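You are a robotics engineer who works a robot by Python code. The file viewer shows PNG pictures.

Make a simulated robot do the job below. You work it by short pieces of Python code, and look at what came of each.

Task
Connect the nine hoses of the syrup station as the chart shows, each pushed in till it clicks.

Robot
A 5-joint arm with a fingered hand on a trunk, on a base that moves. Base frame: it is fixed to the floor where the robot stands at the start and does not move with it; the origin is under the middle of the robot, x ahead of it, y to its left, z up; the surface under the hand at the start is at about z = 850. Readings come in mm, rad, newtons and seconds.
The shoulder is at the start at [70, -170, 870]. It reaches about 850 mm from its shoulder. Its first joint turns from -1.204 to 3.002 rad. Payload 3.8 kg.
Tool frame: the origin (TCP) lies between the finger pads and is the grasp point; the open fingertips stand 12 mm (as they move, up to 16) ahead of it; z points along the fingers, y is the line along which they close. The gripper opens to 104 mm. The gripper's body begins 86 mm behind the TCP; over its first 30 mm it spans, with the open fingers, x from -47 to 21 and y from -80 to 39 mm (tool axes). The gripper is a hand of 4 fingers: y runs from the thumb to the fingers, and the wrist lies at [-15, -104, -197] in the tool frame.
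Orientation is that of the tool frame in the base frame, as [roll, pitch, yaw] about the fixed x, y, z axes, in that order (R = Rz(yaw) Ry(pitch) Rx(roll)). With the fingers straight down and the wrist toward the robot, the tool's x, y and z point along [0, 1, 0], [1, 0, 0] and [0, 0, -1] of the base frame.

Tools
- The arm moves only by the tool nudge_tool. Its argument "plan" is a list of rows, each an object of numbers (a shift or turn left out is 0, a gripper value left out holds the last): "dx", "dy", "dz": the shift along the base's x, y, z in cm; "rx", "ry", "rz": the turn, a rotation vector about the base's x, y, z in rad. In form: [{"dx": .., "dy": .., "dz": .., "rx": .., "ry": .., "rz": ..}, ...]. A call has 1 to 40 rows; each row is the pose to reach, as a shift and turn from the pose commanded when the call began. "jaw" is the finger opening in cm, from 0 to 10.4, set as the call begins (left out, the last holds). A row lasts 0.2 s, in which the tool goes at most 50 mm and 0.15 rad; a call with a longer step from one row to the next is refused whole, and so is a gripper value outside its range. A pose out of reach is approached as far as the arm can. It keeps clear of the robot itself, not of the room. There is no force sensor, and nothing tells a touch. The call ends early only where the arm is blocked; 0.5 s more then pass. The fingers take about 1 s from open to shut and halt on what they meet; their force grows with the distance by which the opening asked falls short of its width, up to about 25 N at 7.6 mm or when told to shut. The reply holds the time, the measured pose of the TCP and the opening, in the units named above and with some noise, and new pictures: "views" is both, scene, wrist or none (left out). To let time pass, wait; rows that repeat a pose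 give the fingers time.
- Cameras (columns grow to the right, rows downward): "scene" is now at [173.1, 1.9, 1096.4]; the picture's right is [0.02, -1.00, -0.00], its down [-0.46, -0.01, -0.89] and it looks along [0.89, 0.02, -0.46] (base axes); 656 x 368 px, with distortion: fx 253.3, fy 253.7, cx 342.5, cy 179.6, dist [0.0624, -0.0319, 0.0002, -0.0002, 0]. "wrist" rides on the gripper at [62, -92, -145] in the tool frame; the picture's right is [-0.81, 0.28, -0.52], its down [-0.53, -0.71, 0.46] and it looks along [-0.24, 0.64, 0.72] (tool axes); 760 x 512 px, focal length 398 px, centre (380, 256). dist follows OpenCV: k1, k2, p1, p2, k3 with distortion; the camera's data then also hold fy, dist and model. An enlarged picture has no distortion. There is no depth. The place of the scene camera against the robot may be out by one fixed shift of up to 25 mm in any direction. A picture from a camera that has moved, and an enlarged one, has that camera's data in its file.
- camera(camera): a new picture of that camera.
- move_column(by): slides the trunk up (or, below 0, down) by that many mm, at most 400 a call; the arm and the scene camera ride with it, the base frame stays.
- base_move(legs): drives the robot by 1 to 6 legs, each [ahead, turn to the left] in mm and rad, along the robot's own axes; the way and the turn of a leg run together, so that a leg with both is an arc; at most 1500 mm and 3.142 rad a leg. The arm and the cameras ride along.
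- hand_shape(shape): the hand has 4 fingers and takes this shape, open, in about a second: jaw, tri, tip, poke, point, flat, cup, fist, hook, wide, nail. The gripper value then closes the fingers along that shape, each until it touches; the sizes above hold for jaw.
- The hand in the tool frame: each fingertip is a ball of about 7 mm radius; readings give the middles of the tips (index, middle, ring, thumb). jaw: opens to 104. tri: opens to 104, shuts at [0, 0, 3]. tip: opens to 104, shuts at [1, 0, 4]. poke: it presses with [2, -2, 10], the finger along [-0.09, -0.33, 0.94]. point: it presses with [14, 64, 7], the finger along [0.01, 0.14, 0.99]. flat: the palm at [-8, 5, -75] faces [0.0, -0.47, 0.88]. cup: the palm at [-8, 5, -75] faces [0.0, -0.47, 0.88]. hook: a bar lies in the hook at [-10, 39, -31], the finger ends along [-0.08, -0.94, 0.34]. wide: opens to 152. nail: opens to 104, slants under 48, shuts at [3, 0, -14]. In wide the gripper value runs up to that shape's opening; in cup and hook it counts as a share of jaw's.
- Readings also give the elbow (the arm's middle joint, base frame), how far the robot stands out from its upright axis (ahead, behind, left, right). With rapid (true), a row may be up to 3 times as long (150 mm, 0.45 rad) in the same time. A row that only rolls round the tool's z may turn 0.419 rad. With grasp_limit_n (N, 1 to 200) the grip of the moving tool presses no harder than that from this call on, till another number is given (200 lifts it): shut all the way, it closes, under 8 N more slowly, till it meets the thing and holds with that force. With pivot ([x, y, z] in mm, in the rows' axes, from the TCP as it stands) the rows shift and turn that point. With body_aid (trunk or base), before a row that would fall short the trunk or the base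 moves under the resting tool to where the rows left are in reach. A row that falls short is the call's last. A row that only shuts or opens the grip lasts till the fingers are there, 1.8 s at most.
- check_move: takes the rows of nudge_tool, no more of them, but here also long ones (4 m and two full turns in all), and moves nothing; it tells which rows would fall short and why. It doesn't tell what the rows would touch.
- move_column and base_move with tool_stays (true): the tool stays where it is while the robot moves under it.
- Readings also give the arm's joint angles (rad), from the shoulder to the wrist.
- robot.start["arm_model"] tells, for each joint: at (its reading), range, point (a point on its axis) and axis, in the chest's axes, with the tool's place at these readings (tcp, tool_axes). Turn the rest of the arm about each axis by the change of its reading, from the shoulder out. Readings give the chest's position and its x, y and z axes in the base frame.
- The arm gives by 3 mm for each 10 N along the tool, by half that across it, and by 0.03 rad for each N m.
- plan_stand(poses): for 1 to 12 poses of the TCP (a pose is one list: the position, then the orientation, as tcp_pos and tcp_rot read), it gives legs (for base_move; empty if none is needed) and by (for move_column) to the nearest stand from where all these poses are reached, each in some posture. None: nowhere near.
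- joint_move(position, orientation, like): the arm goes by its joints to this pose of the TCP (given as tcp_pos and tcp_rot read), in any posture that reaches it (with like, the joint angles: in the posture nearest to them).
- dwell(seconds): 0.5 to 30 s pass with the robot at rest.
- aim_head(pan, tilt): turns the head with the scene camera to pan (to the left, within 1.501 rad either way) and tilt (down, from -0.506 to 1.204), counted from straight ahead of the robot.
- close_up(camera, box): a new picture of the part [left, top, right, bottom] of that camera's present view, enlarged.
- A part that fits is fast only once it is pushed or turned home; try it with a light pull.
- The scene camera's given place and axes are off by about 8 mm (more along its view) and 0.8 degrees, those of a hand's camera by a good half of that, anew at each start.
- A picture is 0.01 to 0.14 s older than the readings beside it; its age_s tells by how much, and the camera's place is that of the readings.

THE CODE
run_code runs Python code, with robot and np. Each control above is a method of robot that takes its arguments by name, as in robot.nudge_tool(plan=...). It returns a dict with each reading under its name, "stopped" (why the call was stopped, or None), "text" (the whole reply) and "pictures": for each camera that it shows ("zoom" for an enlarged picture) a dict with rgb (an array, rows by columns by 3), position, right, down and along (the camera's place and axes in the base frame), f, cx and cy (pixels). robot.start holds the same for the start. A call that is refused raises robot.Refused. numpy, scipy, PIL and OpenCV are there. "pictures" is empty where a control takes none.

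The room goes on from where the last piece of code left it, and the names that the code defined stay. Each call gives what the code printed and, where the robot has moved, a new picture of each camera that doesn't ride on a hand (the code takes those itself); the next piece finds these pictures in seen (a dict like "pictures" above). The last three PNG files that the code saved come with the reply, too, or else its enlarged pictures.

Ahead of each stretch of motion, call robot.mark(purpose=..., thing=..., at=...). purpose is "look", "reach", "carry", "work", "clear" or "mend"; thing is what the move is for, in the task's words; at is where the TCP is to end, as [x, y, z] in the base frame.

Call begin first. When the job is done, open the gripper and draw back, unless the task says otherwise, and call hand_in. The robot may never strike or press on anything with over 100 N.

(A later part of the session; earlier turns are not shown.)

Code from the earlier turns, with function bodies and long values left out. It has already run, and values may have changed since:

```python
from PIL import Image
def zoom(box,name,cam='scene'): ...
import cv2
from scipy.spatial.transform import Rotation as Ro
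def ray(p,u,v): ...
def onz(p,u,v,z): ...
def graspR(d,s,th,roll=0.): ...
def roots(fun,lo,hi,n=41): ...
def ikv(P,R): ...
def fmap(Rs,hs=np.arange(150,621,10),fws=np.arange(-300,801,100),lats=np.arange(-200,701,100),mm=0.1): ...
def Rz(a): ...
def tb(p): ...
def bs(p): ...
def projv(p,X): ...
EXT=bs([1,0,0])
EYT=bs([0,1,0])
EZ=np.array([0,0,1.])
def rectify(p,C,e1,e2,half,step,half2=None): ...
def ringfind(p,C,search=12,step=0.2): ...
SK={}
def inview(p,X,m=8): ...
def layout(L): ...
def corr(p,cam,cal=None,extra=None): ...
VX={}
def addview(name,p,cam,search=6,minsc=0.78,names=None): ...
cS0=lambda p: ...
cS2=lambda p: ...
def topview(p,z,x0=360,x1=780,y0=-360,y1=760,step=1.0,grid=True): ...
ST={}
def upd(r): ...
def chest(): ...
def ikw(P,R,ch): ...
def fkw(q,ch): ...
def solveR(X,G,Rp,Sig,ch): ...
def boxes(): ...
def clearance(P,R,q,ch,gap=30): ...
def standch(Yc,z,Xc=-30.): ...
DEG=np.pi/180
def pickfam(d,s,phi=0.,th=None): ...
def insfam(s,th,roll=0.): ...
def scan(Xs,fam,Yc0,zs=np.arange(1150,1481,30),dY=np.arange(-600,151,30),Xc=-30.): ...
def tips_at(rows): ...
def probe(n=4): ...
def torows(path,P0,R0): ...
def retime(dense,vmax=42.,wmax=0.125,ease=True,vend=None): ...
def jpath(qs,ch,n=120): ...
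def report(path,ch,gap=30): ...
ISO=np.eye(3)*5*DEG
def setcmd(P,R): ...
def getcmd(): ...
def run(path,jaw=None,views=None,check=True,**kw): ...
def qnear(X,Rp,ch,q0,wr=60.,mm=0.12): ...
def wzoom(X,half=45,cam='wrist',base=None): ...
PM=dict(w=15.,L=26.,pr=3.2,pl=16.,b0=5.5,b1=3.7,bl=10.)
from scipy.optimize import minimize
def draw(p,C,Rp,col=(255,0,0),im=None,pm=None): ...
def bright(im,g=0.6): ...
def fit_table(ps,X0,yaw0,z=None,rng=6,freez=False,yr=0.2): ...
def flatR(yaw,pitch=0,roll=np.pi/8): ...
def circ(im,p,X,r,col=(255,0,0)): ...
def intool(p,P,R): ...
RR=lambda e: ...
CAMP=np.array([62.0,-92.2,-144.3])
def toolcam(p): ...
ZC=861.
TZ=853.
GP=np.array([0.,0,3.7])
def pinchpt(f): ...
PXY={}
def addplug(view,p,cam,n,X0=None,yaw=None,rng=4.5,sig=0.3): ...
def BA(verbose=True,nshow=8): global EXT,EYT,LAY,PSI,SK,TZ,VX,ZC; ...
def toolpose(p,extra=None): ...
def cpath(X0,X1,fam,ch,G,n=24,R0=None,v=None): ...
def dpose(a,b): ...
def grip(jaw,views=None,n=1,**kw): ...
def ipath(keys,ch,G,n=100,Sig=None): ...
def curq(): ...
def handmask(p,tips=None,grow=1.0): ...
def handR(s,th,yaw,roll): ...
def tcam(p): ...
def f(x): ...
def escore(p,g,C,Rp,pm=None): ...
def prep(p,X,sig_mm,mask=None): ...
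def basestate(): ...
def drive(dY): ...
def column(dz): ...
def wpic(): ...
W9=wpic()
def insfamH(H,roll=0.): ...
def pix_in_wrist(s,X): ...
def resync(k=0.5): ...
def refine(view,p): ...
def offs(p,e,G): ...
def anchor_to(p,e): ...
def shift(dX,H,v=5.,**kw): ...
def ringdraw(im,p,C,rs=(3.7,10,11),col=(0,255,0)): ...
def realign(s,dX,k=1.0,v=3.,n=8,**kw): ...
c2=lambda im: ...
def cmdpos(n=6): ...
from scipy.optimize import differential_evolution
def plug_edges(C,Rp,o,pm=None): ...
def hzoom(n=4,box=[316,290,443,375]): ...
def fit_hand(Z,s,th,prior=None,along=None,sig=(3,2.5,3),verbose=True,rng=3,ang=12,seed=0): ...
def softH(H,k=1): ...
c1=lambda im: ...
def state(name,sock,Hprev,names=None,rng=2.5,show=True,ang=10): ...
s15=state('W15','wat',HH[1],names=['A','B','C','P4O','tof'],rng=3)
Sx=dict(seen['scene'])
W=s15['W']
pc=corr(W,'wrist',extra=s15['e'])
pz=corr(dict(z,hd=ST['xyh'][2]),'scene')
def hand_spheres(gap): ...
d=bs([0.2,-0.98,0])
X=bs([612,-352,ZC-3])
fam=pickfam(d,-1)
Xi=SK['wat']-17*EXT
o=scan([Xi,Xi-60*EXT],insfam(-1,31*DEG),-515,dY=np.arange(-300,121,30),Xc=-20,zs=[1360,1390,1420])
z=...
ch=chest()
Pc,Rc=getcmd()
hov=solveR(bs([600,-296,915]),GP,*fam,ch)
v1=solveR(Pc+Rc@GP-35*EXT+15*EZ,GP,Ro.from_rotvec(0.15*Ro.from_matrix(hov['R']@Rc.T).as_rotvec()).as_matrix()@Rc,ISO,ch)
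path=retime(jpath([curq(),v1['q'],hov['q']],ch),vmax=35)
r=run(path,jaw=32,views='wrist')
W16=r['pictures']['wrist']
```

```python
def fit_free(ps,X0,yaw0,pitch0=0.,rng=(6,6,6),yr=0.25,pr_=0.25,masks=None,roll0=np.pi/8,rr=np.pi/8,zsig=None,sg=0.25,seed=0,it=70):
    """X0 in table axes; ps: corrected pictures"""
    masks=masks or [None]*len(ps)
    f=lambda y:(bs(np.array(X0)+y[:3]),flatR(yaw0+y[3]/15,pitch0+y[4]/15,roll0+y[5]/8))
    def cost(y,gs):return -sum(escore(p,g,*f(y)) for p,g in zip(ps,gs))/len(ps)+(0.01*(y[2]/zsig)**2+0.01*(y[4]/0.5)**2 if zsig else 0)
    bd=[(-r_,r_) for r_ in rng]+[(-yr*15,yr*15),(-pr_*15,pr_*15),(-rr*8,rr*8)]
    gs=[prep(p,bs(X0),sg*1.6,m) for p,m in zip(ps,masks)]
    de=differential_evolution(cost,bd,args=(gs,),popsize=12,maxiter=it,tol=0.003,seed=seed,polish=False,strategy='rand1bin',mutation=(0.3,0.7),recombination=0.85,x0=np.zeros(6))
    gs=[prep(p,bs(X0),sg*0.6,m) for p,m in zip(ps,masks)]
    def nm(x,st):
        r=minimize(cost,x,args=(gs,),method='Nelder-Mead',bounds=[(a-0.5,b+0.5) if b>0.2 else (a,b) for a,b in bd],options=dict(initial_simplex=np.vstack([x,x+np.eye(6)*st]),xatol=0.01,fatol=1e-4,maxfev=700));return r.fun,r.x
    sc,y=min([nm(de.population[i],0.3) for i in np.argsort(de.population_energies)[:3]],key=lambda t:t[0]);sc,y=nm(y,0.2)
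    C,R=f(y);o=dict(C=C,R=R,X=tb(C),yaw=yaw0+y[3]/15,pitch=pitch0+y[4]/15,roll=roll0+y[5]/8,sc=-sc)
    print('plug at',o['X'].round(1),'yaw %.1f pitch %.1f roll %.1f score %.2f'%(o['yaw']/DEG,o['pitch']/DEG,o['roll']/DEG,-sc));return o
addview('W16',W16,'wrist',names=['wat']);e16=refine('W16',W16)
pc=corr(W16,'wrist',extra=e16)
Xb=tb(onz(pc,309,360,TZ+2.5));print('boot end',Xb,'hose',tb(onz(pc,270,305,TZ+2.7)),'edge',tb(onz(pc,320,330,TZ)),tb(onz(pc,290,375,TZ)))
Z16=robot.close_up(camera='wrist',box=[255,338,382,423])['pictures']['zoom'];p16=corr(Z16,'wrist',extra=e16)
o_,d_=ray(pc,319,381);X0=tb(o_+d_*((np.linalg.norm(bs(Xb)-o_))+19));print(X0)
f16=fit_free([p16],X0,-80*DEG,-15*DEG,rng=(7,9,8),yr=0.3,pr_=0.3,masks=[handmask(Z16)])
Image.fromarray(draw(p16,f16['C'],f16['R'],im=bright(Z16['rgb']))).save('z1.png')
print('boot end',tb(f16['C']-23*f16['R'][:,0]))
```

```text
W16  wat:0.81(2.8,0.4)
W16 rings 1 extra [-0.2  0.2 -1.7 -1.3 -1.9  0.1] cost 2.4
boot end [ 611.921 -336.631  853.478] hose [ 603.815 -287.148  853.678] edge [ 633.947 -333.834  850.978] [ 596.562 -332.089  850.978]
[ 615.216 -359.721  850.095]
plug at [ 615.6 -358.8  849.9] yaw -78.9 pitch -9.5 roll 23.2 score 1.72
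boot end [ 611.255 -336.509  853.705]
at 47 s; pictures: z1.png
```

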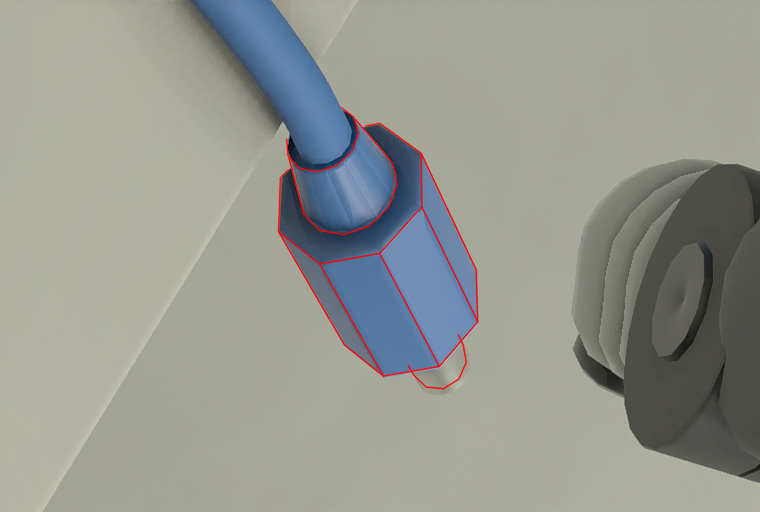

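```python
BACK=3.;GP=np.array([0.6,-0.5,3.5])
def descend(f,s,W,e,via=22,phi=0.,th=None,dz=0.,side=0.,views=None,jaw=None,back=None):
    o,_=offs(W,e,GP);d=f['R'][:,0]
    fam=pickfam(d,s,phi,th);X=f['C']-d*(BACK if back is None else back)-o+EZ*dz+side*fam[0][:,1];ch=chest();Pc,Rc=getcmd()
    fin=solveR(X,GP,*fam,ch);X0=Pc+Rc@GP
    th_=np.arcsin(fin['R'][:,2]@d);print('theta %.1f'%(th_/DEG),'dev',(fin['u']*[3,1,1.5]).round(1),'off',tb(o).round(1),'q',fin['q'].round(2))
    keys=[(X0,Rc)]
    if np.linalg.norm(X-X0)>via+12:
        v=solveR(X-fin['R'][:,2]*via,GP,*fam,ch);keys.append((v['X'],v['R']))
    keys.append((X,fin['R']))
    dense=ipath(keys,ch,GP,n=40,Sig=fam[1])
    for q in dense:q['v']=np.clip(np.linalg.norm(q['X']-X)*0.5+9,9,30)
    path=retime(dense);report(path,ch)
    r=run(path,views=views,jaw=jaw);return th_,r
TH,r=descend(f16,-1,W16,e16)
Zp=hzoom(2,[326,290,453,375]);Hp=fit_hand(Zp,-1,TH,prior=np.array([BACK,0,0,0,0,0.]),rng=3.5,ang=6)
Image.fromarray(Hp['im']).save('z1.png')
```

```text
theta 43.7 dev [-12.9   2.2   0.4] off [-1.  -2.7 -0.5] q [-0.29  0.79  1.18 -1.3   1.24]
rows 6 min clear (12.2, 'idxDIP', 'table') min margin 0.45
t 49.0 tcp [ 616.5 -351.1  853.8] err [ 0.3  0.6 -0.3] [-2. -3. -3.] gap 31.7 trunk+0 stopped: None
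in hand: along,side,up [ 4.14 -1.03  0.32] pitch,yaw,roll deg [-0.  -0.7 -1.3] score 1.38 tip [-23.5  -1.9  26.1] px [395.8 373.6]
at 49 s; pictures: scene, z1.png
```

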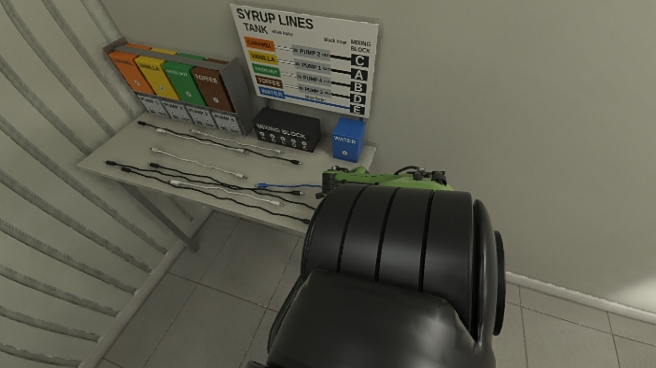

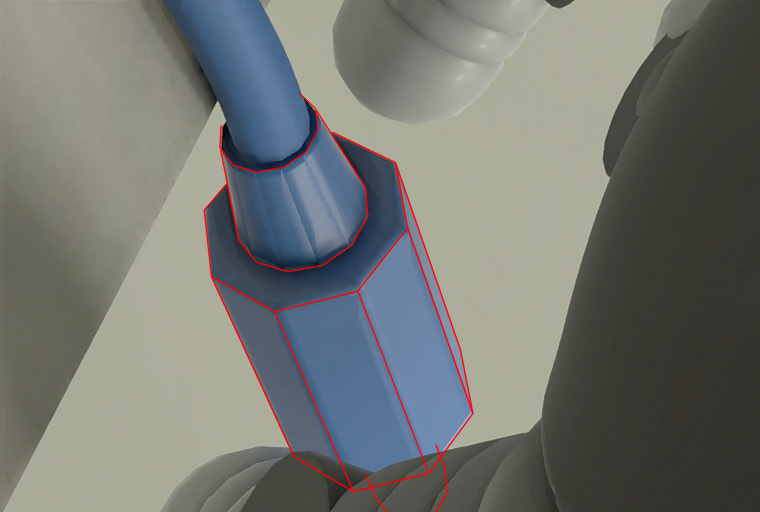

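```python
r=grip(0,grasp_limit_n=12)
Zg=hzoom(2,[326,290,453,375]);Hg=fit_hand(Zg,-1,TH,prior=Hp['x'],rng=3,ang=6)
Image.fromarray(Hg['im']).save('z1.png')
ch=chest();fi=insfamH(Hg)
for D in (60,0,-16):
    s=solveR(SK['wat']-D*EXT,Hg['tip'],*fi,ch);print(D,pix_in_wrist(s,SK['wat']),s['u'][0]*12,s['q'],clearance(s['P'],s['R'],s['q'],ch,10))
```

```text
t 50.7 gap 13.5 tips [[0.7, 9.9, 2.9], [-0.5, -14.3, 2.2]] tcp-cmd (array([ 0.4,  0.7, -0.2]), array([-2., -3., -3.])) None
in hand: along,side,up [ 4.03 -1.1  -0.02] pitch,yaw,roll deg [ 0.5  0.8 -3. ] score 1.12 tip [-23.   -1.2  26.5] px [395.  372.1]
60 [414.692 419.067] -12.105863690758394 [-0.501  0.981  1.361 -0.535  0.308] (48.8, 'idxDIP', 'table')
0 [394.993 372.122] -6.640485025411847 [-0.407  0.981  1.079 -0.251  0.309] (36.1, 'ringKn', 'water')
-16 [388.294 356.158] -4.633367584313275 [-0.362  0.972  0.98  -0.158  0.297] (20.1, 'ringKn', 'water')
at 51 s; pictures: scene, z1.png
```

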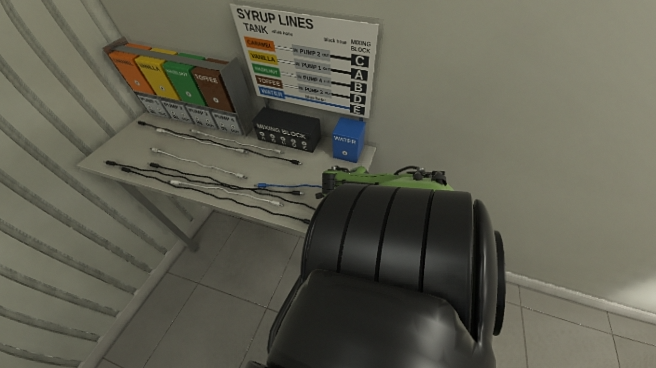

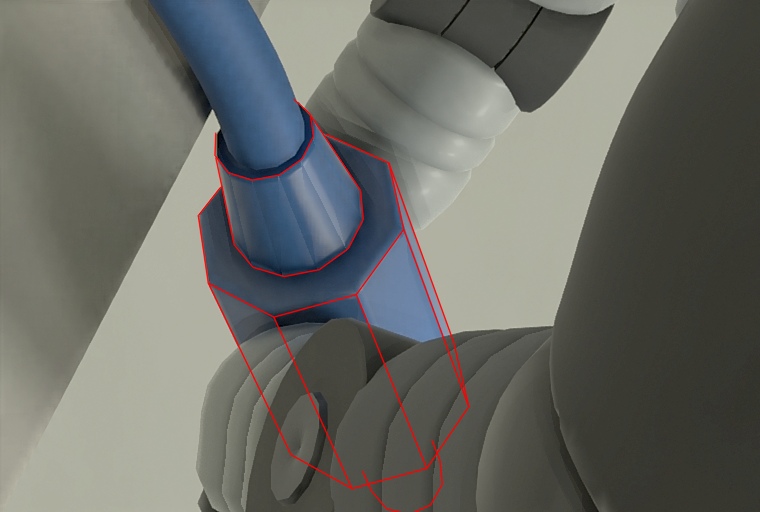

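```python
HB=[326,290,453,375]
def state(name,sock,Hprev,names=None,rng=2.5,show=True,ang=8):
    W=wpic();Z=hzoom(3,HB if Hprev['s']<0 else HA);Hn=fit_hand(Z,Hprev['s'],Hprev['th'],prior=Hprev['x'],rng=rng,ang=ang)
    addview(name,W,'wrist',names=names,search=5)
    e=refine(name,W);Pt,Rt=toolpose(W,e)
    rel=tb(Pt+Rt@Hn['tip']-SK[sock]);Pc,Rc=getcmd()
    print('tip rel socket',rel.round(1),'axis',tb(Rt@Hn['e']).round(3),'tool-cmd',tb(Pt-Pc).round(1),'tcp-cmd',tb(ST['P']-Pc).round(1),'gap',ST['gap'])
    im=ringdraw(Hn['im'].copy(),corr(Z,'wrist',extra=e),SK[sock])
    if show:Image.fromarray(np.hstack([W['rgb'],im])).save('w.png')
    return dict(W=W,Z=Z,H=Hn,e=e,rel=rel,P=Pt,R=Rt,im=im)
def blendR(Ra,Rb,t):return Ro.from_rotvec(t*Ro.from_matrix(Rb@Ra.T).as_rotvec()).as_matrix()@Ra
Pc,Rc=getcmd();X0=Pc+Rc@GP
end=solveR(SK['wat']-6*EXT+0.5*EYT,Hg['tip'],*fi,ch);pre=solveR(SK['wat']-40*EXT+6*EZ,Hg['tip'],*fi,ch)
gp=lambda s:s['P']+s['R']@GP
keys=[(X0,Rc),(X0+35*EZ+18*EYT,blendR(Rc,pre['R'],0.12)),(gp(pre),pre['R']),(gp(end),end['R'])]
dense=ipath(keys,ch,GP,n=60)
for q in dense:q['v']=np.clip(np.linalg.norm(q['X']-gp(end))*0.5+9,9,30)
path=retime(dense,wmax=0.12);report(path,ch,12)
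for s in path:print(tb(s['P']+s['R']@Hg['tip']).round(0),end=' ')
robot.mark(purpose='carry',thing='blue hose plug to the WATER socket',at=[float(v) for v in end['P']+22*EXT])
r=run(path)
s17=state('W17','wat',Hg,names=['A','B','C','D','P4O','P4I','tof','haz'])
```

```text
rows 16 min clear (23.8, 'idxDIP', 'table') min margin 0.65
[ 624. -380.  858.] [ 627. -367.  881.] [ 631. -357.  885.] [ 635. -345.  888.] [ 639. -332.  890.] [ 645. -317.  893.] [ 650. -302.  895.] [ 656. -287.  897.] [ 663. -273.  898.] [ 669. -260.  900.] [ 676. -249.  901.] [ 683. -240.  902.] [ 691. -235.  902.] [ 709. -235.  899.] [ 720. -234.  897.] [ 723. -234.  896.] t 54.2 tcp [ 687.1 -232.5  899.4] err [-1.1 -0.1  0.7] [-2. -1.  3.] gap 12.0 trunk+0 stopped: None
in hand: along,side,up [ 1.85 -2.27 -1.46] pitch,yaw,roll deg [-2.  -4.1 -2.1] score 0.44 tip [-21.3  -4.8  25.1] px [391.8 376.5]
W17  A:0.86(-1.2,0.4) B:0.83(-1.0,0.4) C:0.81(-0.6,0.4) D:0.83(0.0,0.2) P4O:0.80(-2.4,0.4) P4I:0.80(-2.6,0.2)
W17 rings 6 extra [ 0.6  0.6  1.1 -0.4 -0.9 -0.1] cost 0.9
tip rel socket [-8.6 -3.6  0.8] axis [ 0.996 -0.076  0.055] tool-cmd [-0.4 -0.5  0.5] tcp-cmd [-1.1 -0.1  0.7] gap 12.0
at 58 s; pictures: scene, w.png
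```

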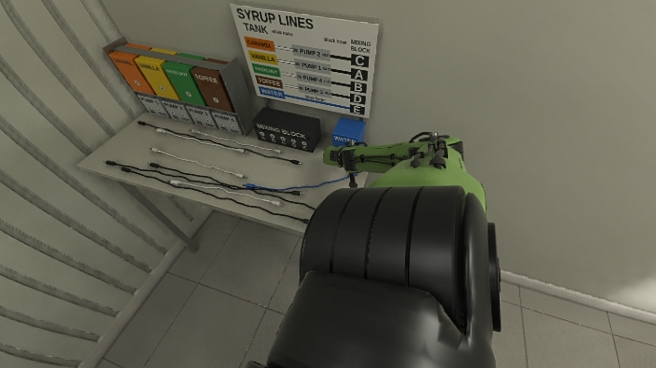

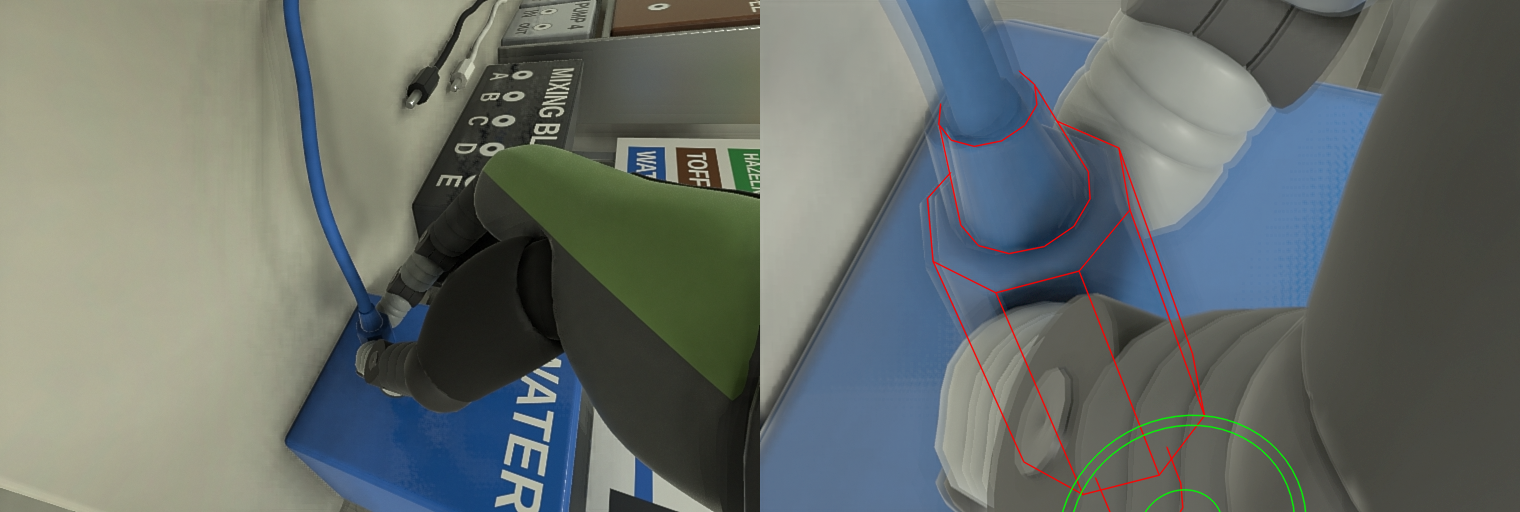

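```python
za=hzoom(1,HB);zb=hzoom(1,HB)
print(np.abs(za['rgb'].astype(float)-zb['rgb']).mean(),np.abs(za['rgb'].astype(float)-s17['Z']['rgb']).mean())
Hn=fit_hand(zb,-1,TH,prior=s17['H']['x'],rng=3,ang=8)
Image.fromarray(np.hstack([bright(za['rgb']),Hn['im']])).save('z1.png')
```

```text
5.616085868969298 10.761098547149123
in hand: along,side,up [ 0.12  0.2  -5.55] pitch,yaw,roll deg [  6.   -1.7 -17.6] score 0.17 tip [-14.3  -1.2  29.7] px [377.9 365.8]
at 58 s; pictures: z1.png
```

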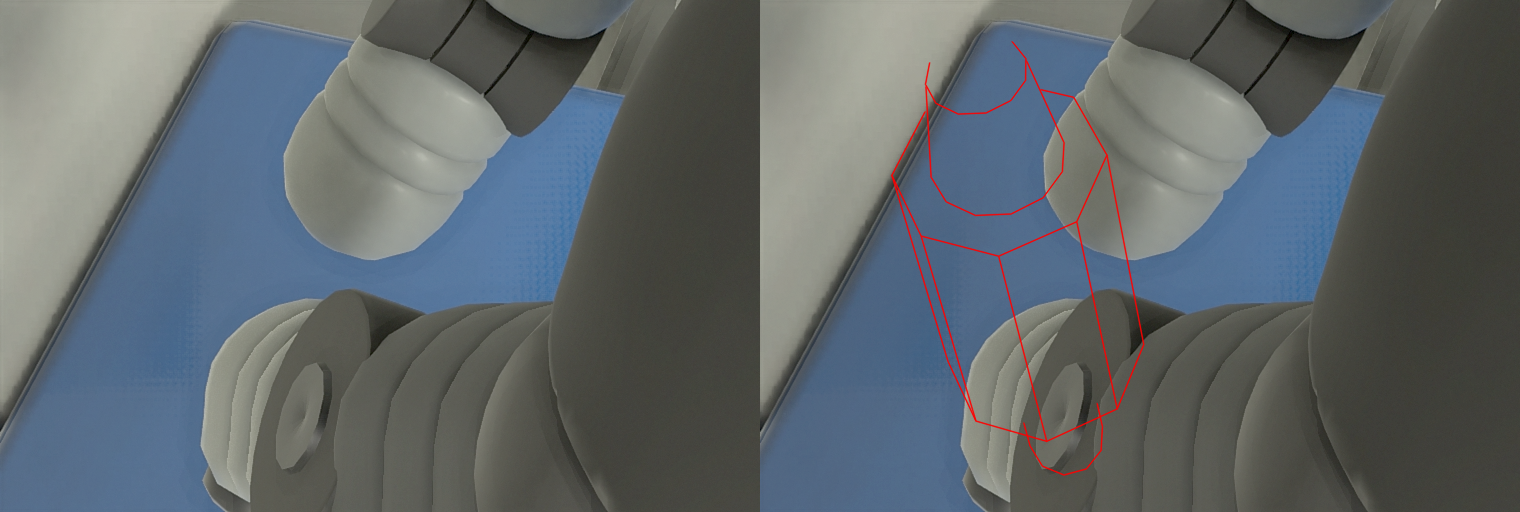

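```python
W18=wpic();Image.fromarray(W18['rgb']).save('w.png')
S=robot.camera(camera='scene')['pictures']['scene']
z=zoom([230,135,400,231],'z1.png');pz=corr(dict(z,hd=ST['xyh'][2]),'scene')
```

```text
at 58 s; pictures: w.png, z1.png
```

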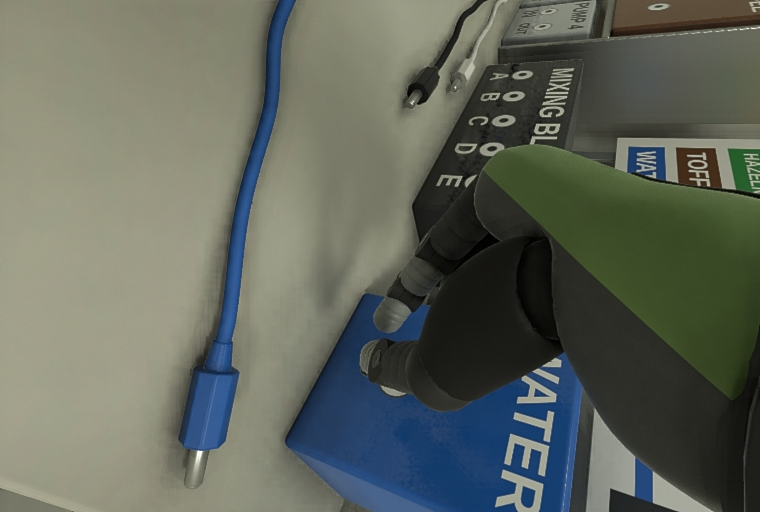

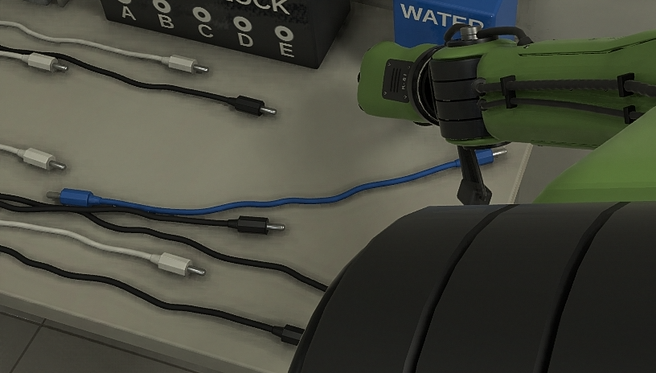

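```python
addview('W18',W18,'wrist',names=['A','B','C','P4O','P4I','tof']);e18=refine('W18',W18)
pc=corr(W18,'wrist',extra=e18)
A_,B_=tb(onz(pc,218,355,ZC)),tb(onz(pc,193,485,ZC));dd=(B_-A_)/np.linalg.norm(B_-A_);X0=tb(onz(pc,209,408,ZC))
Z18=robot.close_up(camera='wrist',box=[80,330,330,498])['pictures']['zoom'];p18=corr(Z18,'wrist',extra=e18)
f18=fit_free([p18],X0,np.arctan2(dd[1],dd[0]),rng=(6,6,5),yr=0.15,pr_=0.1)
Image.fromarray(draw(p18,f18['C'],f18['R'],im=bright(Z18['rgb']))).save('z1.png')
THP={1:28*DEG,-1:29*DEG}
d=f18['R'][:,0]*[1,1,0];fam=pickfam(d,-1);X=f18['C']-d*BACK
o=scan([X,X-fam[0][:,2]*50],fam,-516,dY=np.arange(-150,151,30),Xc=-21,zs=np.arange(1330,1481,30))
for u,y,z,m,s in o[:14]:print('%.2f'%u,y,z,'%.2f'%m,s['q'],s['u'],clearance(s['P'],s['R'],s['q'],standch(y,z,-21)))
s=solveR(X,GP,*fam,chest());print(s['u'],np.arcsin(s['R'][:,2]@d)/DEG)
```

```text
W18  A:0.86(-0.8,0.6) B:0.82(-0.6,0.6) C:0.81(-0.2,0.6) P4O:0.79(-1.8,0.4) P4I:0.79(-2.2,0.4)
W18 rings 5 extra [ 1.   0.8  0.8 -0.4 -0.9 -0.5] cost 0.7
plug at [ 663.6 -292.   858.2] yaw -54.8 pitch 0.7 roll 26.4 score 1.28
0.03 -486 1450 0.78 [-0.312  0.83   1.011 -0.766  1.024] [-0.027  0.016  0.002] (19.6, 'idxDIP', 'table')
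0.06 -576 1420 0.90 [-0.045  0.801  0.946 -0.886  0.827] [-0.06   0.021 -0.005] (19.5, 'idxDIP', 'table')
0.08 -456 1450 0.67 [-0.418  0.854  1.06  -0.745  1.106] [-0.061  0.043  0.012] (19.6, 'idxDIP', 'table')
0.14 -426 1450 0.54 [-0.522  0.877  1.096 -0.708  1.193] [ 0.098 -0.089 -0.033] (19.6, 'idxDIP', 'table')
0.22 -516 1450 0.90 [-0.203  0.806  0.948 -0.77   0.948] [ 0.194 -0.094 -0.003] (19.6, 'idxDIP', 'table')
0.38 -666 1360 0.81 [ 0.223  0.791  0.905 -1.02   0.648] [ 0.362 -0.078  0.068] (19.8, 'idxDIP', 'table')
0.40 -636 1390 0.85 [ 0.14   0.785  0.888 -0.945  0.707] [ 0.38  -0.099  0.059] (19.8, 'idxDIP', 'table')
0.50 -606 1390 0.82 [ 0.022  0.813  0.992 -0.991  0.767] [-0.481  0.141 -0.058] (19.3, 'idxDIP', 'table')
0.58 -666 1330 0.71 [ 0.2    0.823  1.017 -1.141  0.635] [-0.562  0.11  -0.109] (19.3, 'idxDIP', 'table')
0.63 -546 1450 0.83 [-0.091  0.782  0.869 -0.757  0.876] [ 0.577 -0.243  0.025] (19.8, 'idxDIP', 'table')
0.66 -396 1450 0.40 [-0.619  0.898  1.117 -0.66   1.28 ] [ 0.384 -0.486 -0.23 ] (19.6, 'idxDIP', 'table')
0.67 -606 1420 0.81 [ 0.072  0.774  0.846 -0.848  0.762] [ 0.635 -0.198  0.077] (19.9, 'idxDIP', 'table')
0.68 -636 1360 0.75 [ 0.105  0.821  1.014 -1.075  0.702] [-0.652  0.157 -0.103] (19.2, 'idxDIP', 'table')
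0.68 -546 1420 0.88 [-0.158  0.827  1.029 -0.908  0.895] [-0.634  0.254 -0.022] (19.3, 'idxDIP', 'table')
[-0.897  0.41   0.013] 31.688579065911288
at 58 s; pictures: z1.png
```

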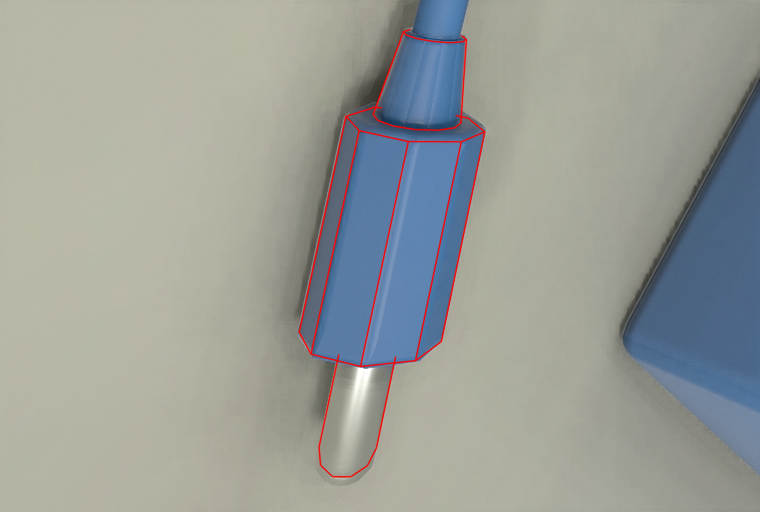

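```python
PM['pl']=16.5
f18['C']=bs([*f18['X'][:2],858.6]);f18['R']=flatR(f18['yaw'])
robot.mark(purpose='mend',thing='blue hose plug that slipped out again',at=[float(v) for v in f18['C']])
TH,r=descend(f18,-1,W18,e18,via=25,dz=-0.6,jaw=31)
Zp=hzoom(1,HB);Hp=fit_hand(Zp,-1,TH,prior=np.array([BACK,0,0,0,0,0.]),rng=3.5,ang=6);print(ST['tips'])
Image.fromarray(np.hstack([wpic()['rgb'],Hp['im']])).save('z1.png')
```

```text
theta 31.6 dev [-2.6  0.4  0. ] off [-0.4 -0.5  0.2] q [-0.25  0.85  1.09 -0.91  0.96]
rows 11 min clear (18.8, 'idxDIP', 'table') min margin 0.72
t 60.6 tcp [ 662.6 -288.2  861.2] err [ 0.7 -0.5  0.1] [-3. -4.  2.] gap 30.1 trunk+0 stopped: None
in hand: along,side,up [ 3.69 -0.39 -0.32] pitch,yaw,roll deg [-0.3  0.6 -2.5] score 1.00 tip [-27.5  -0.6  21. ] px [408.3 372.5]
[[  0.   22.1   3.9]
 [ -9.   -4.4 -46.3]
 [-25.3  -7.1 -55.7]
 [ -0.9 -23.1   3. ]]
at 61 s; pictures: scene, z1.png
```

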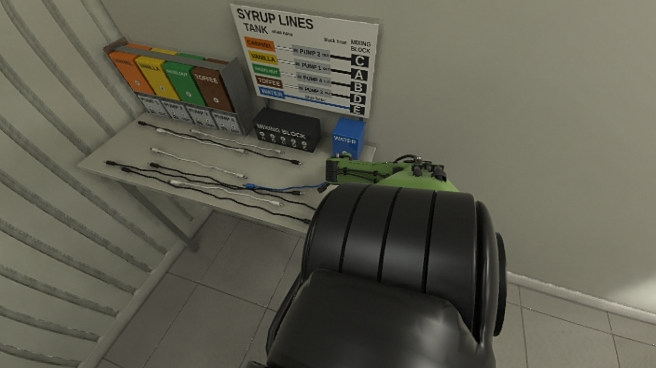

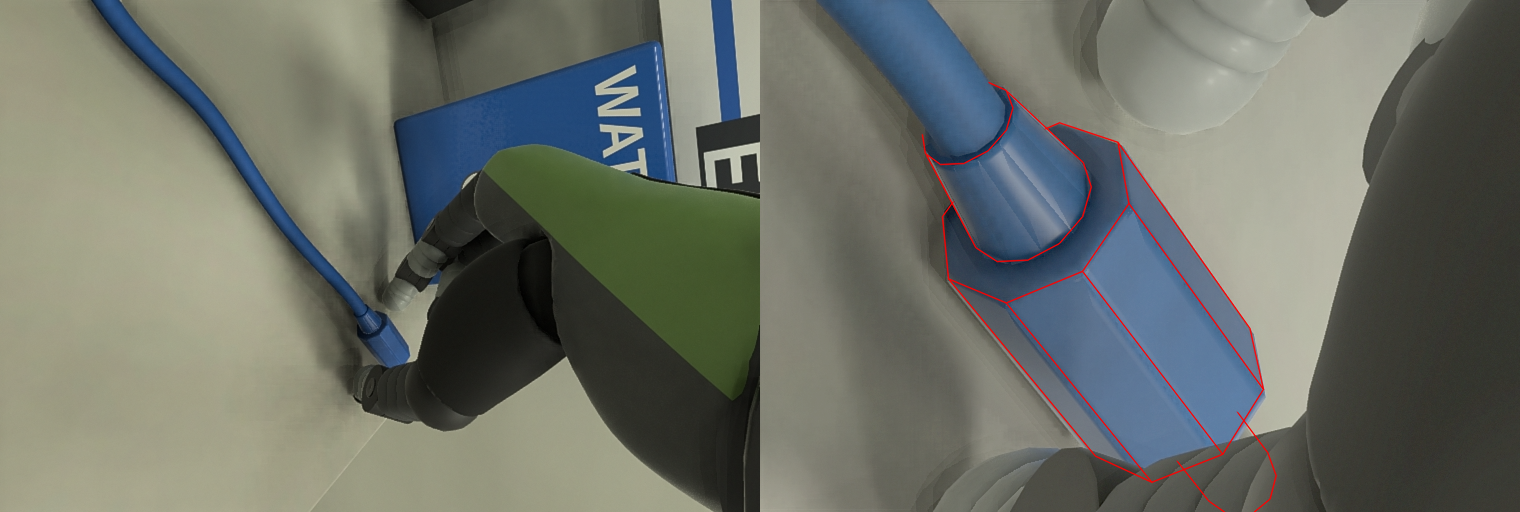

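```python
def nudge(dT,**kw):
    Pc,Rc=getcmd();s=solveR(Pc+Rc@GP+bs(dT),GP,Rc,ISO,chest());return run([s],**kw)
r=nudge([0,0,-1.9])
Zp2=hzoom(1,HB)
r=grip(0,grasp_limit_n=200)
Zg=hzoom(1,HB);Zg2=hzoom(1,HB)
Hp2=fit_hand(Zp2,-1,TH,prior=Hp['x'],rng=2.5,ang=4);Hg=fit_hand(Zg,-1,TH,prior=Hp2['x'],rng=3,ang=6)
Image.fromarray(np.hstack([Hp2['im'],Hg['im']])).save('z1.png')
```

```text
t 61.1 tcp [ 662.1 -288.3  861. ] err [ 0.2 -0.6  1.8] [-4. -3.  2.] gap 30.4 trunk+0 stopped: None
t 61.8 gap 18.2 tips [[-0.4, 14.8, 3.4], [-0.8, -17.9, 3.2]] tcp-cmd (array([ 0.7, -0.3,  2.2]), array([-3., -4.,  3.])) None
in hand: along,side,up [ 3.51 -0.52  0.19] pitch,yaw,roll deg [ 0.   0.8 -2.4] score 1.01 tip [-27.6  -0.6  20.6] px [408.8 372.5]
in hand: along,side,up [ 3.95 -0.64 -0.43] pitch,yaw,roll deg [-0.2  0.7  1.1] score 0.87 tip [-27.7  -0.8  21.3] px [408.1 373.2]
at 62 s; pictures: scene, z1.png
```

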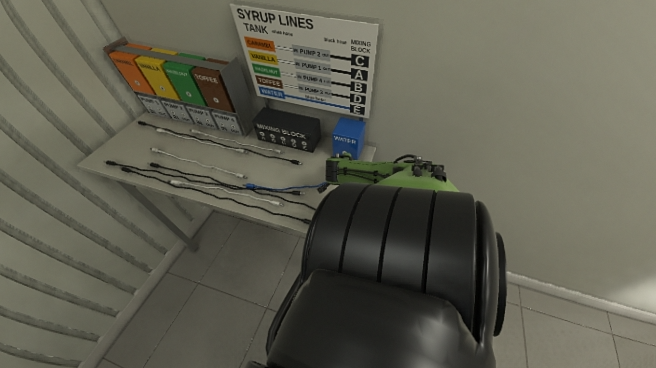

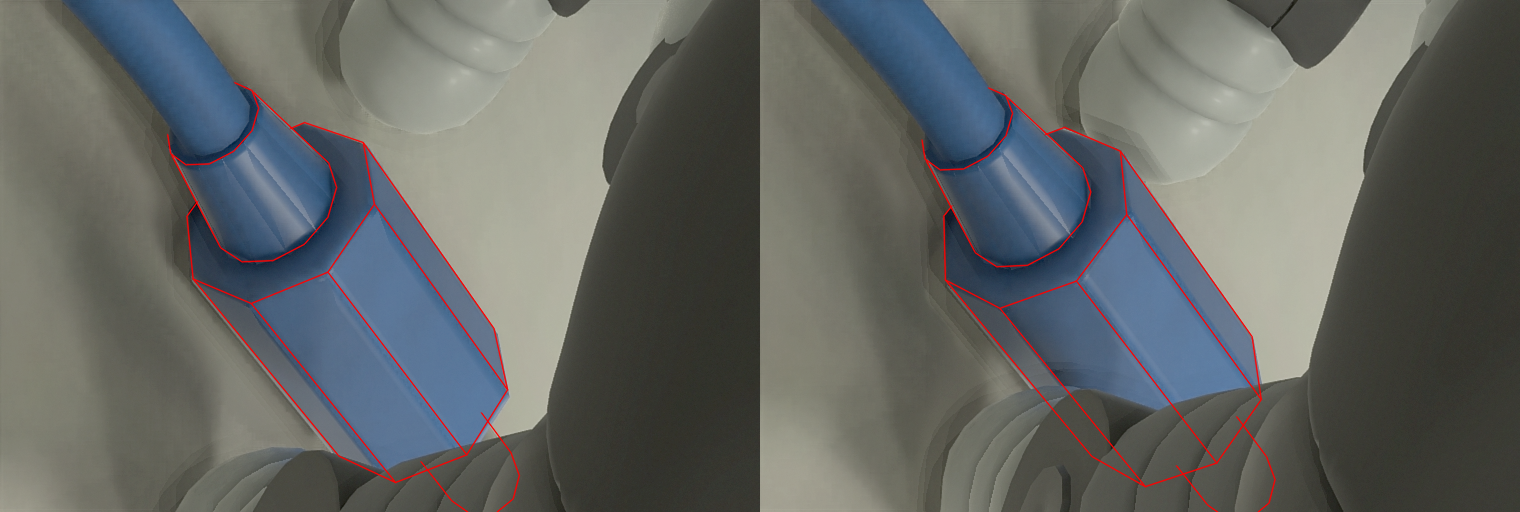

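```python
Pc,Rc=getcmd();s=solveR(Pc+Rc@GP+bs([0,0,2.2]),GP,Rc,ISO,chest())
r=run([s,s,s],jaw=0);print(ST['tips'][[0,3]])
Zg=hzoom(1,HB);Hg=fit_hand(Zg,-1,TH,prior=Hp2['x'],rng=3,ang=6)
Image.fromarray(np.hstack([bright(Zg['rgb']),Hg['im']])).save('z1.png')
```

```text
t 63.1 tcp [ 661.9 -288.7  863. ] err [-0.  -1.1  1.6] [-5. -1. -1.] gap 9.3 trunk+0 stopped: None
[[  2.1  10.    3.3]
 [ -0.3 -14.9   2.8]]
in hand: along,side,up [ 1.97 -1.99 -0.02] pitch,yaw,roll deg [ 1.3  2.8 -7.3] score 0.76 tip [-25.8  -1.1  20.5] px [405.8 371.6]
at 63 s; pictures: scene, z1.png
```

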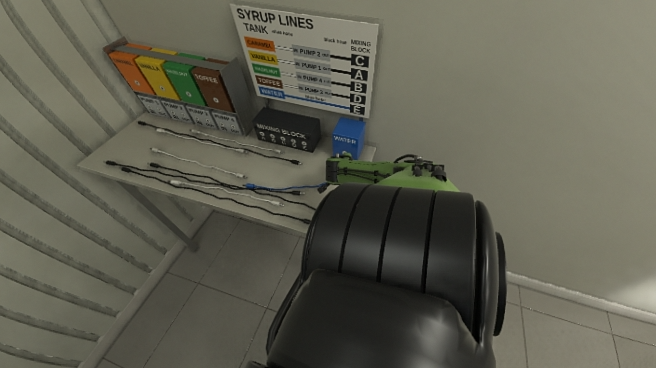

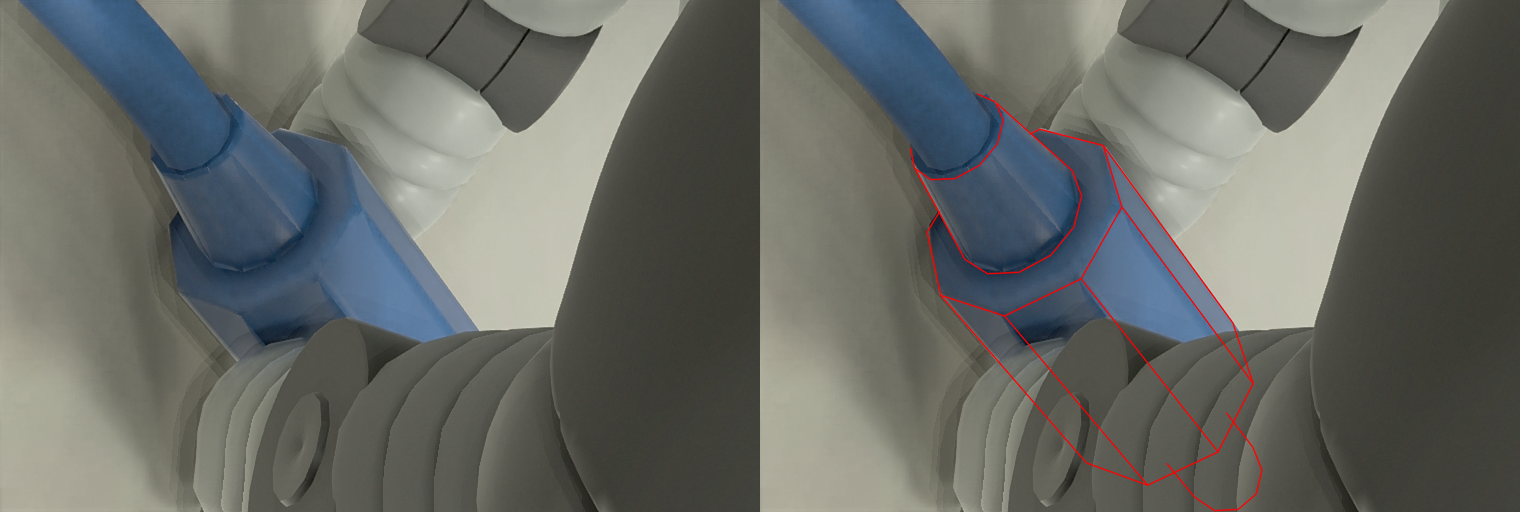

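```python
gp=lambda s:s['P']+s['R']@GP
def carry(H,sock,D=6.,lift=35,liftback=15,via=(),pre_off=(-40,0,6),lat=0.,vmax=30,go=True):
    ch=chest();fi=insfamH(H);Pc,Rc=getcmd();X0=Pc+Rc@GP
    end=solveR(SK[sock]-D*EXT+lat*EYT,H['tip'],*fi,ch);pre=solveR(SK[sock]+bs(pre_off),H['tip'],*fi,ch)
    keys=[(X0,Rc)]
    if lift:keys.append((X0+lift*EZ-liftback*(Rc@H['e']),blendR(Rc,pre['R'],0.12)))
    for X,t in via:keys.append((bs(X),blendR(Rc,pre['R'],t)))
    keys+=[(gp(pre),pre['R']),(gp(end),end['R'])]
    dense=ipath(keys,ch,GP,n=80)
    for q in dense:q['v']=np.clip(min(np.linalg.norm(q['X']-gp(end))*0.5+9,np.linalg.norm(q['X']-X0)*0.5+14),9,vmax)
    path=retime(dense,wmax=0.12);report(path,ch,12);print('roll %.0f'%(end['u'][0]*12),'q',end['q'].round(2))
    if not go:
        for s in path:print(tb(s['P']+s['R']@H['tip']).round(0),end=' ')
        return path
    robot.mark(purpose='carry',thing=THING,at=[float(v) for v in end['P']+(D+16)*EXT])
    return run(path)
def state(name,sock,Hprev,names=None,rng=2.5,show=True,ang=8):
    box=HB if Hprev['s']<0 else HA
    Z0=hzoom(1,box);W=wpic();Z=hzoom(1,box)
    dif=np.abs(cv2.blur(Z0['rgb'].astype(np.float32),(5,5))-cv2.blur(Z['rgb'].astype(np.float32),(5,5))).mean()
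    Hn=fit_hand(Z,Hprev['s'],Hprev['th'],prior=Hprev['x'],rng=rng,ang=ang)
    addview(name,W,'wrist',names=names,search=5)
    e=refine(name,W);Pt,Rt=toolpose(W,e)
    Z1=hzoom(1,box);dif2=np.abs(cv2.blur(Z1['rgb'].astype(np.float32),(5,5))-cv2.blur(Z['rgb'].astype(np.float32),(5,5))).mean()
    rel=tb(Pt+Rt@Hn['tip']-SK[sock]);Pc,Rc=getcmd()
    print('tip rel socket',rel.round(1),'axis',tb(Rt@Hn['e']).round(3),'tool-cmd',tb(Pt-Pc).round(1),'tcp-cmd',tb(ST['P']-Pc).round(1),'gap',ST['gap'],'change %.2f %.2f'%(dif,dif2))
    im=ringdraw(draw(tcam(Z),Hn['C'],Hn['R'],im=bright(Z1['rgb'])),corr(Z,'wrist',extra=e),SK[sock])
    if show:Image.fromarray(np.hstack([W['rgb'],im])).save('w.png')
    return dict(W=W,Z=Z,H=Hn,e=e,rel=rel,P=Pt,R=Rt,im=im,dif=dif2)
THING='blue hose plug to the WATER socket'
r=carry(Hg,'wat',D=5,pre_off=(-28,-3,2))
s19=state('W19','wat',Hg,names=['A','B','C','D','P4O','P4I','tof','haz'])
```

```text
rows 12 min clear (25.5, 'idxDIP', 'table') min margin 0.61
roll 4 q [-0.45  1.02  0.99  0.01  0.6 ]
t 65.8 tcp [ 690.7 -233.1  900.5] err [-0.7 -0.5  1.1] [ 0. -0.  4.] gap 10.7 trunk+0 stopped: None
in hand: along,side,up [ 1.87 -1.74 -0.76] pitch,yaw,roll deg [-2.1 -3.9 -4.8] score 0.66 tip [-26.1  -4.2  19.6] px [406.  377.3]
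W19  A:0.83(0.2,-0.4) B:0.82(-0.2,-0.4) C:0.80(-0.2,-0.2) D:0.79(-0.2,-0.2) P4O:0.78(0.8,-0.6)
W19 rings 5 extra [ 1.1  0.  -0.6 -0.1  0.3 -0.1] cost 0.3
tip rel socket [-5.6 -3.2  1.3] axis [ 0.992 -0.117  0.05 ] tool-cmd [-0.3 -0.   0.6] tcp-cmd [-0.7 -0.5  1.1] gap 10.7 change 3.93 0.96
at 67 s; pictures: scene, w.png
```

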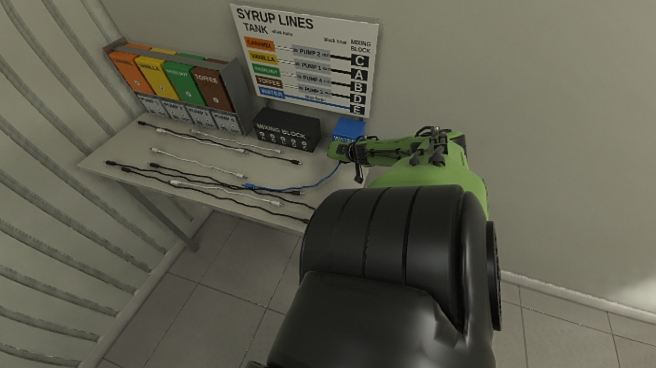

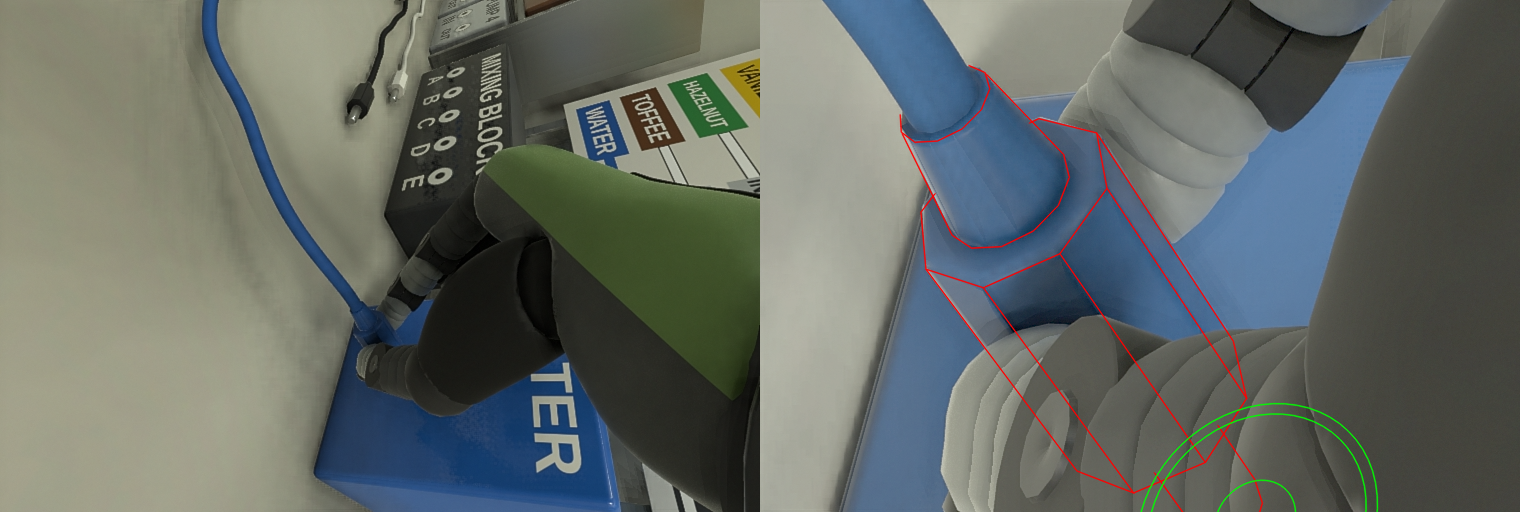

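```python
def realign(s,target,k=1.0,v=4.,push=None,vp=4.,**kw):
    """turn the hand about the pin tip so that the plug points along the socket, bring the tip to target (rel. socket); then push on to depth push"""
    H=s['H'];Pc,Rc=getcmd();X0=Pc+Rc@H['tip'];e=s['R']@H['e'];rv=np.cross(e,EXT)*k
    Sig=np.array([EXT*12*DEG,EYT*0.02*DEG,EZ*0.02*DEG]).T;dX=np.array(target,float)-s['rel']
    R1=Ro.from_rotvec(rv).as_matrix()@Rc
    dense=[solveR(X0+bs(dX*[t*t,t,t]),H['tip'],Ro.from_rotvec(rv*t).as_matrix()@Rc,Sig,chest()) for t in np.linspace(0,1,8)]
    path=retime(dense,vmax=v,wmax=0.06,ease=False)
    if push is not None:
        dense=[solveR(X0+bs(dX)+EXT*t,H['tip'],R1,Sig,chest()) for t in np.linspace(0,push-target[0],8)]
        path+=retime(dense,vmax=vp,ease=False)
    print('turn deg',(tb(rv)/DEG).round(1),'roll',round(dense[-1]['u'][0]*12,1),'shift',dX.round(1),'clear',clearance(path[-1]['P'],path[-1]['R'],path[-1]['q'],chest(),10))
    return run(path,**kw)
robot.mark(purpose='work',thing='blue hose plug into the WATER socket',at=[float(v) for v in SK['wat']-19*EXT])
r=realign(s19,[-2,0.2,0])
s20=state('W20','wat',s19['H'],names=['A','B','C','D','E','P4O','P4I','tof','haz'],rng=1.8,ang=5)
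```

```text
turn deg [0.  2.8 6.7] roll 6.2 shift [ 3.6  3.4 -1.3] clear (23.6, 'ringKn', 'water')
t 68.1 tcp [ 695.1 -234.2  900.2] err [ 0.2 -0.8  0.3] [ 3. -1.  2.] gap 10.1 trunk+0 stopped: None
in hand: along,side,up [ 1.75 -2.39  0.1 ] pitch,yaw,roll deg [-4.3 -0.1 -6.8] score 0.75 tip [-27.1  -2.9  17.9] px [410.2 375. ]
W20  A:0.86(-3.0,0.4) B:0.85(-2.6,0.4) C:0.80(-2.4,0.4) D:0.81(-2.0,0.4) E:0.82(-2.0,0.6) tof:0.82(-4.2,-0.6)
W20 rings 6 extra [ 1.2  0.   0.8 -0.4  0.4 -0.5] cost 0.5
tip rel socket [-2.3  0.7  2.2] axis [0.997 0.056 0.05 ] tool-cmd [-0.5 -0.4  0.6] tcp-cmd [ 0.2 -0.8  0.3] gap 10.1 change 6.58 3.66
at 68 s; pictures: scene, w.png
```

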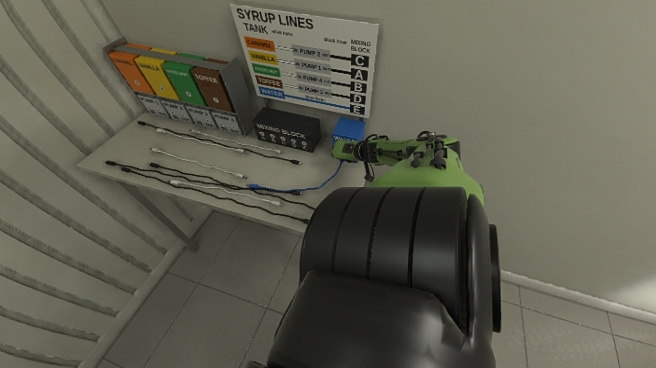

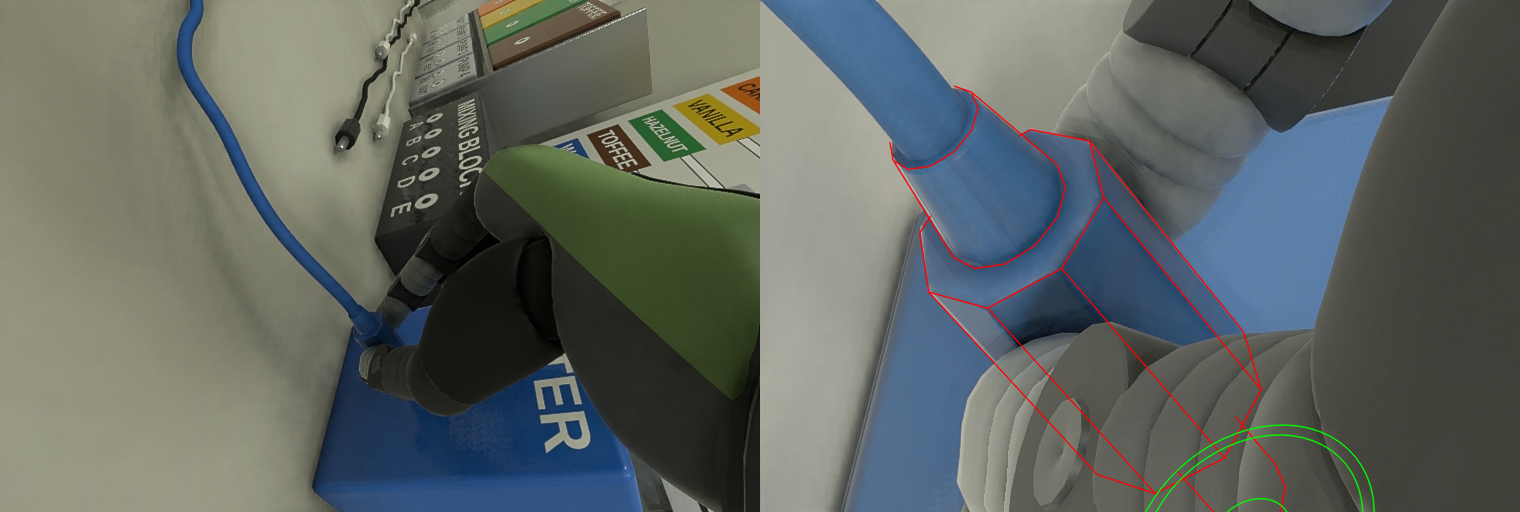

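```python
s21=state('W21','wat',s20['H'],names=['A','B','C','D','E'],rng=1.8,ang=5)
Image.fromarray(np.hstack([bright(s20['Z']['rgb']),s21['im']])).save('w.png')
```

```text
in hand: along,side,up [ 1.72 -2.46  0.13] pitch,yaw,roll deg [-4.4 -0.3 -5.5] score 0.75 tip [-27.1  -3.1  17.8] px [410.2 375.2]
W21  A:0.86(-3.0,0.4) B:0.85(-2.6,0.4) C:0.80(-2.4,0.4) D:0.81(-2.0,0.4) E:0.82(-2.0,0.6)
W21 rings 5 extra [ 0.9  0.1  0.8 -0.3  0.5 -0.4] cost 0.4
tip rel socket [-2.3  0.6  2.3] axis [0.997 0.053 0.051] tool-cmd [-0.5 -0.3  0.6] tcp-cmd [ 0.2 -0.8  0.3] gap 10.1 change 5.13 0.46
at 68 s; pictures: w.png
```

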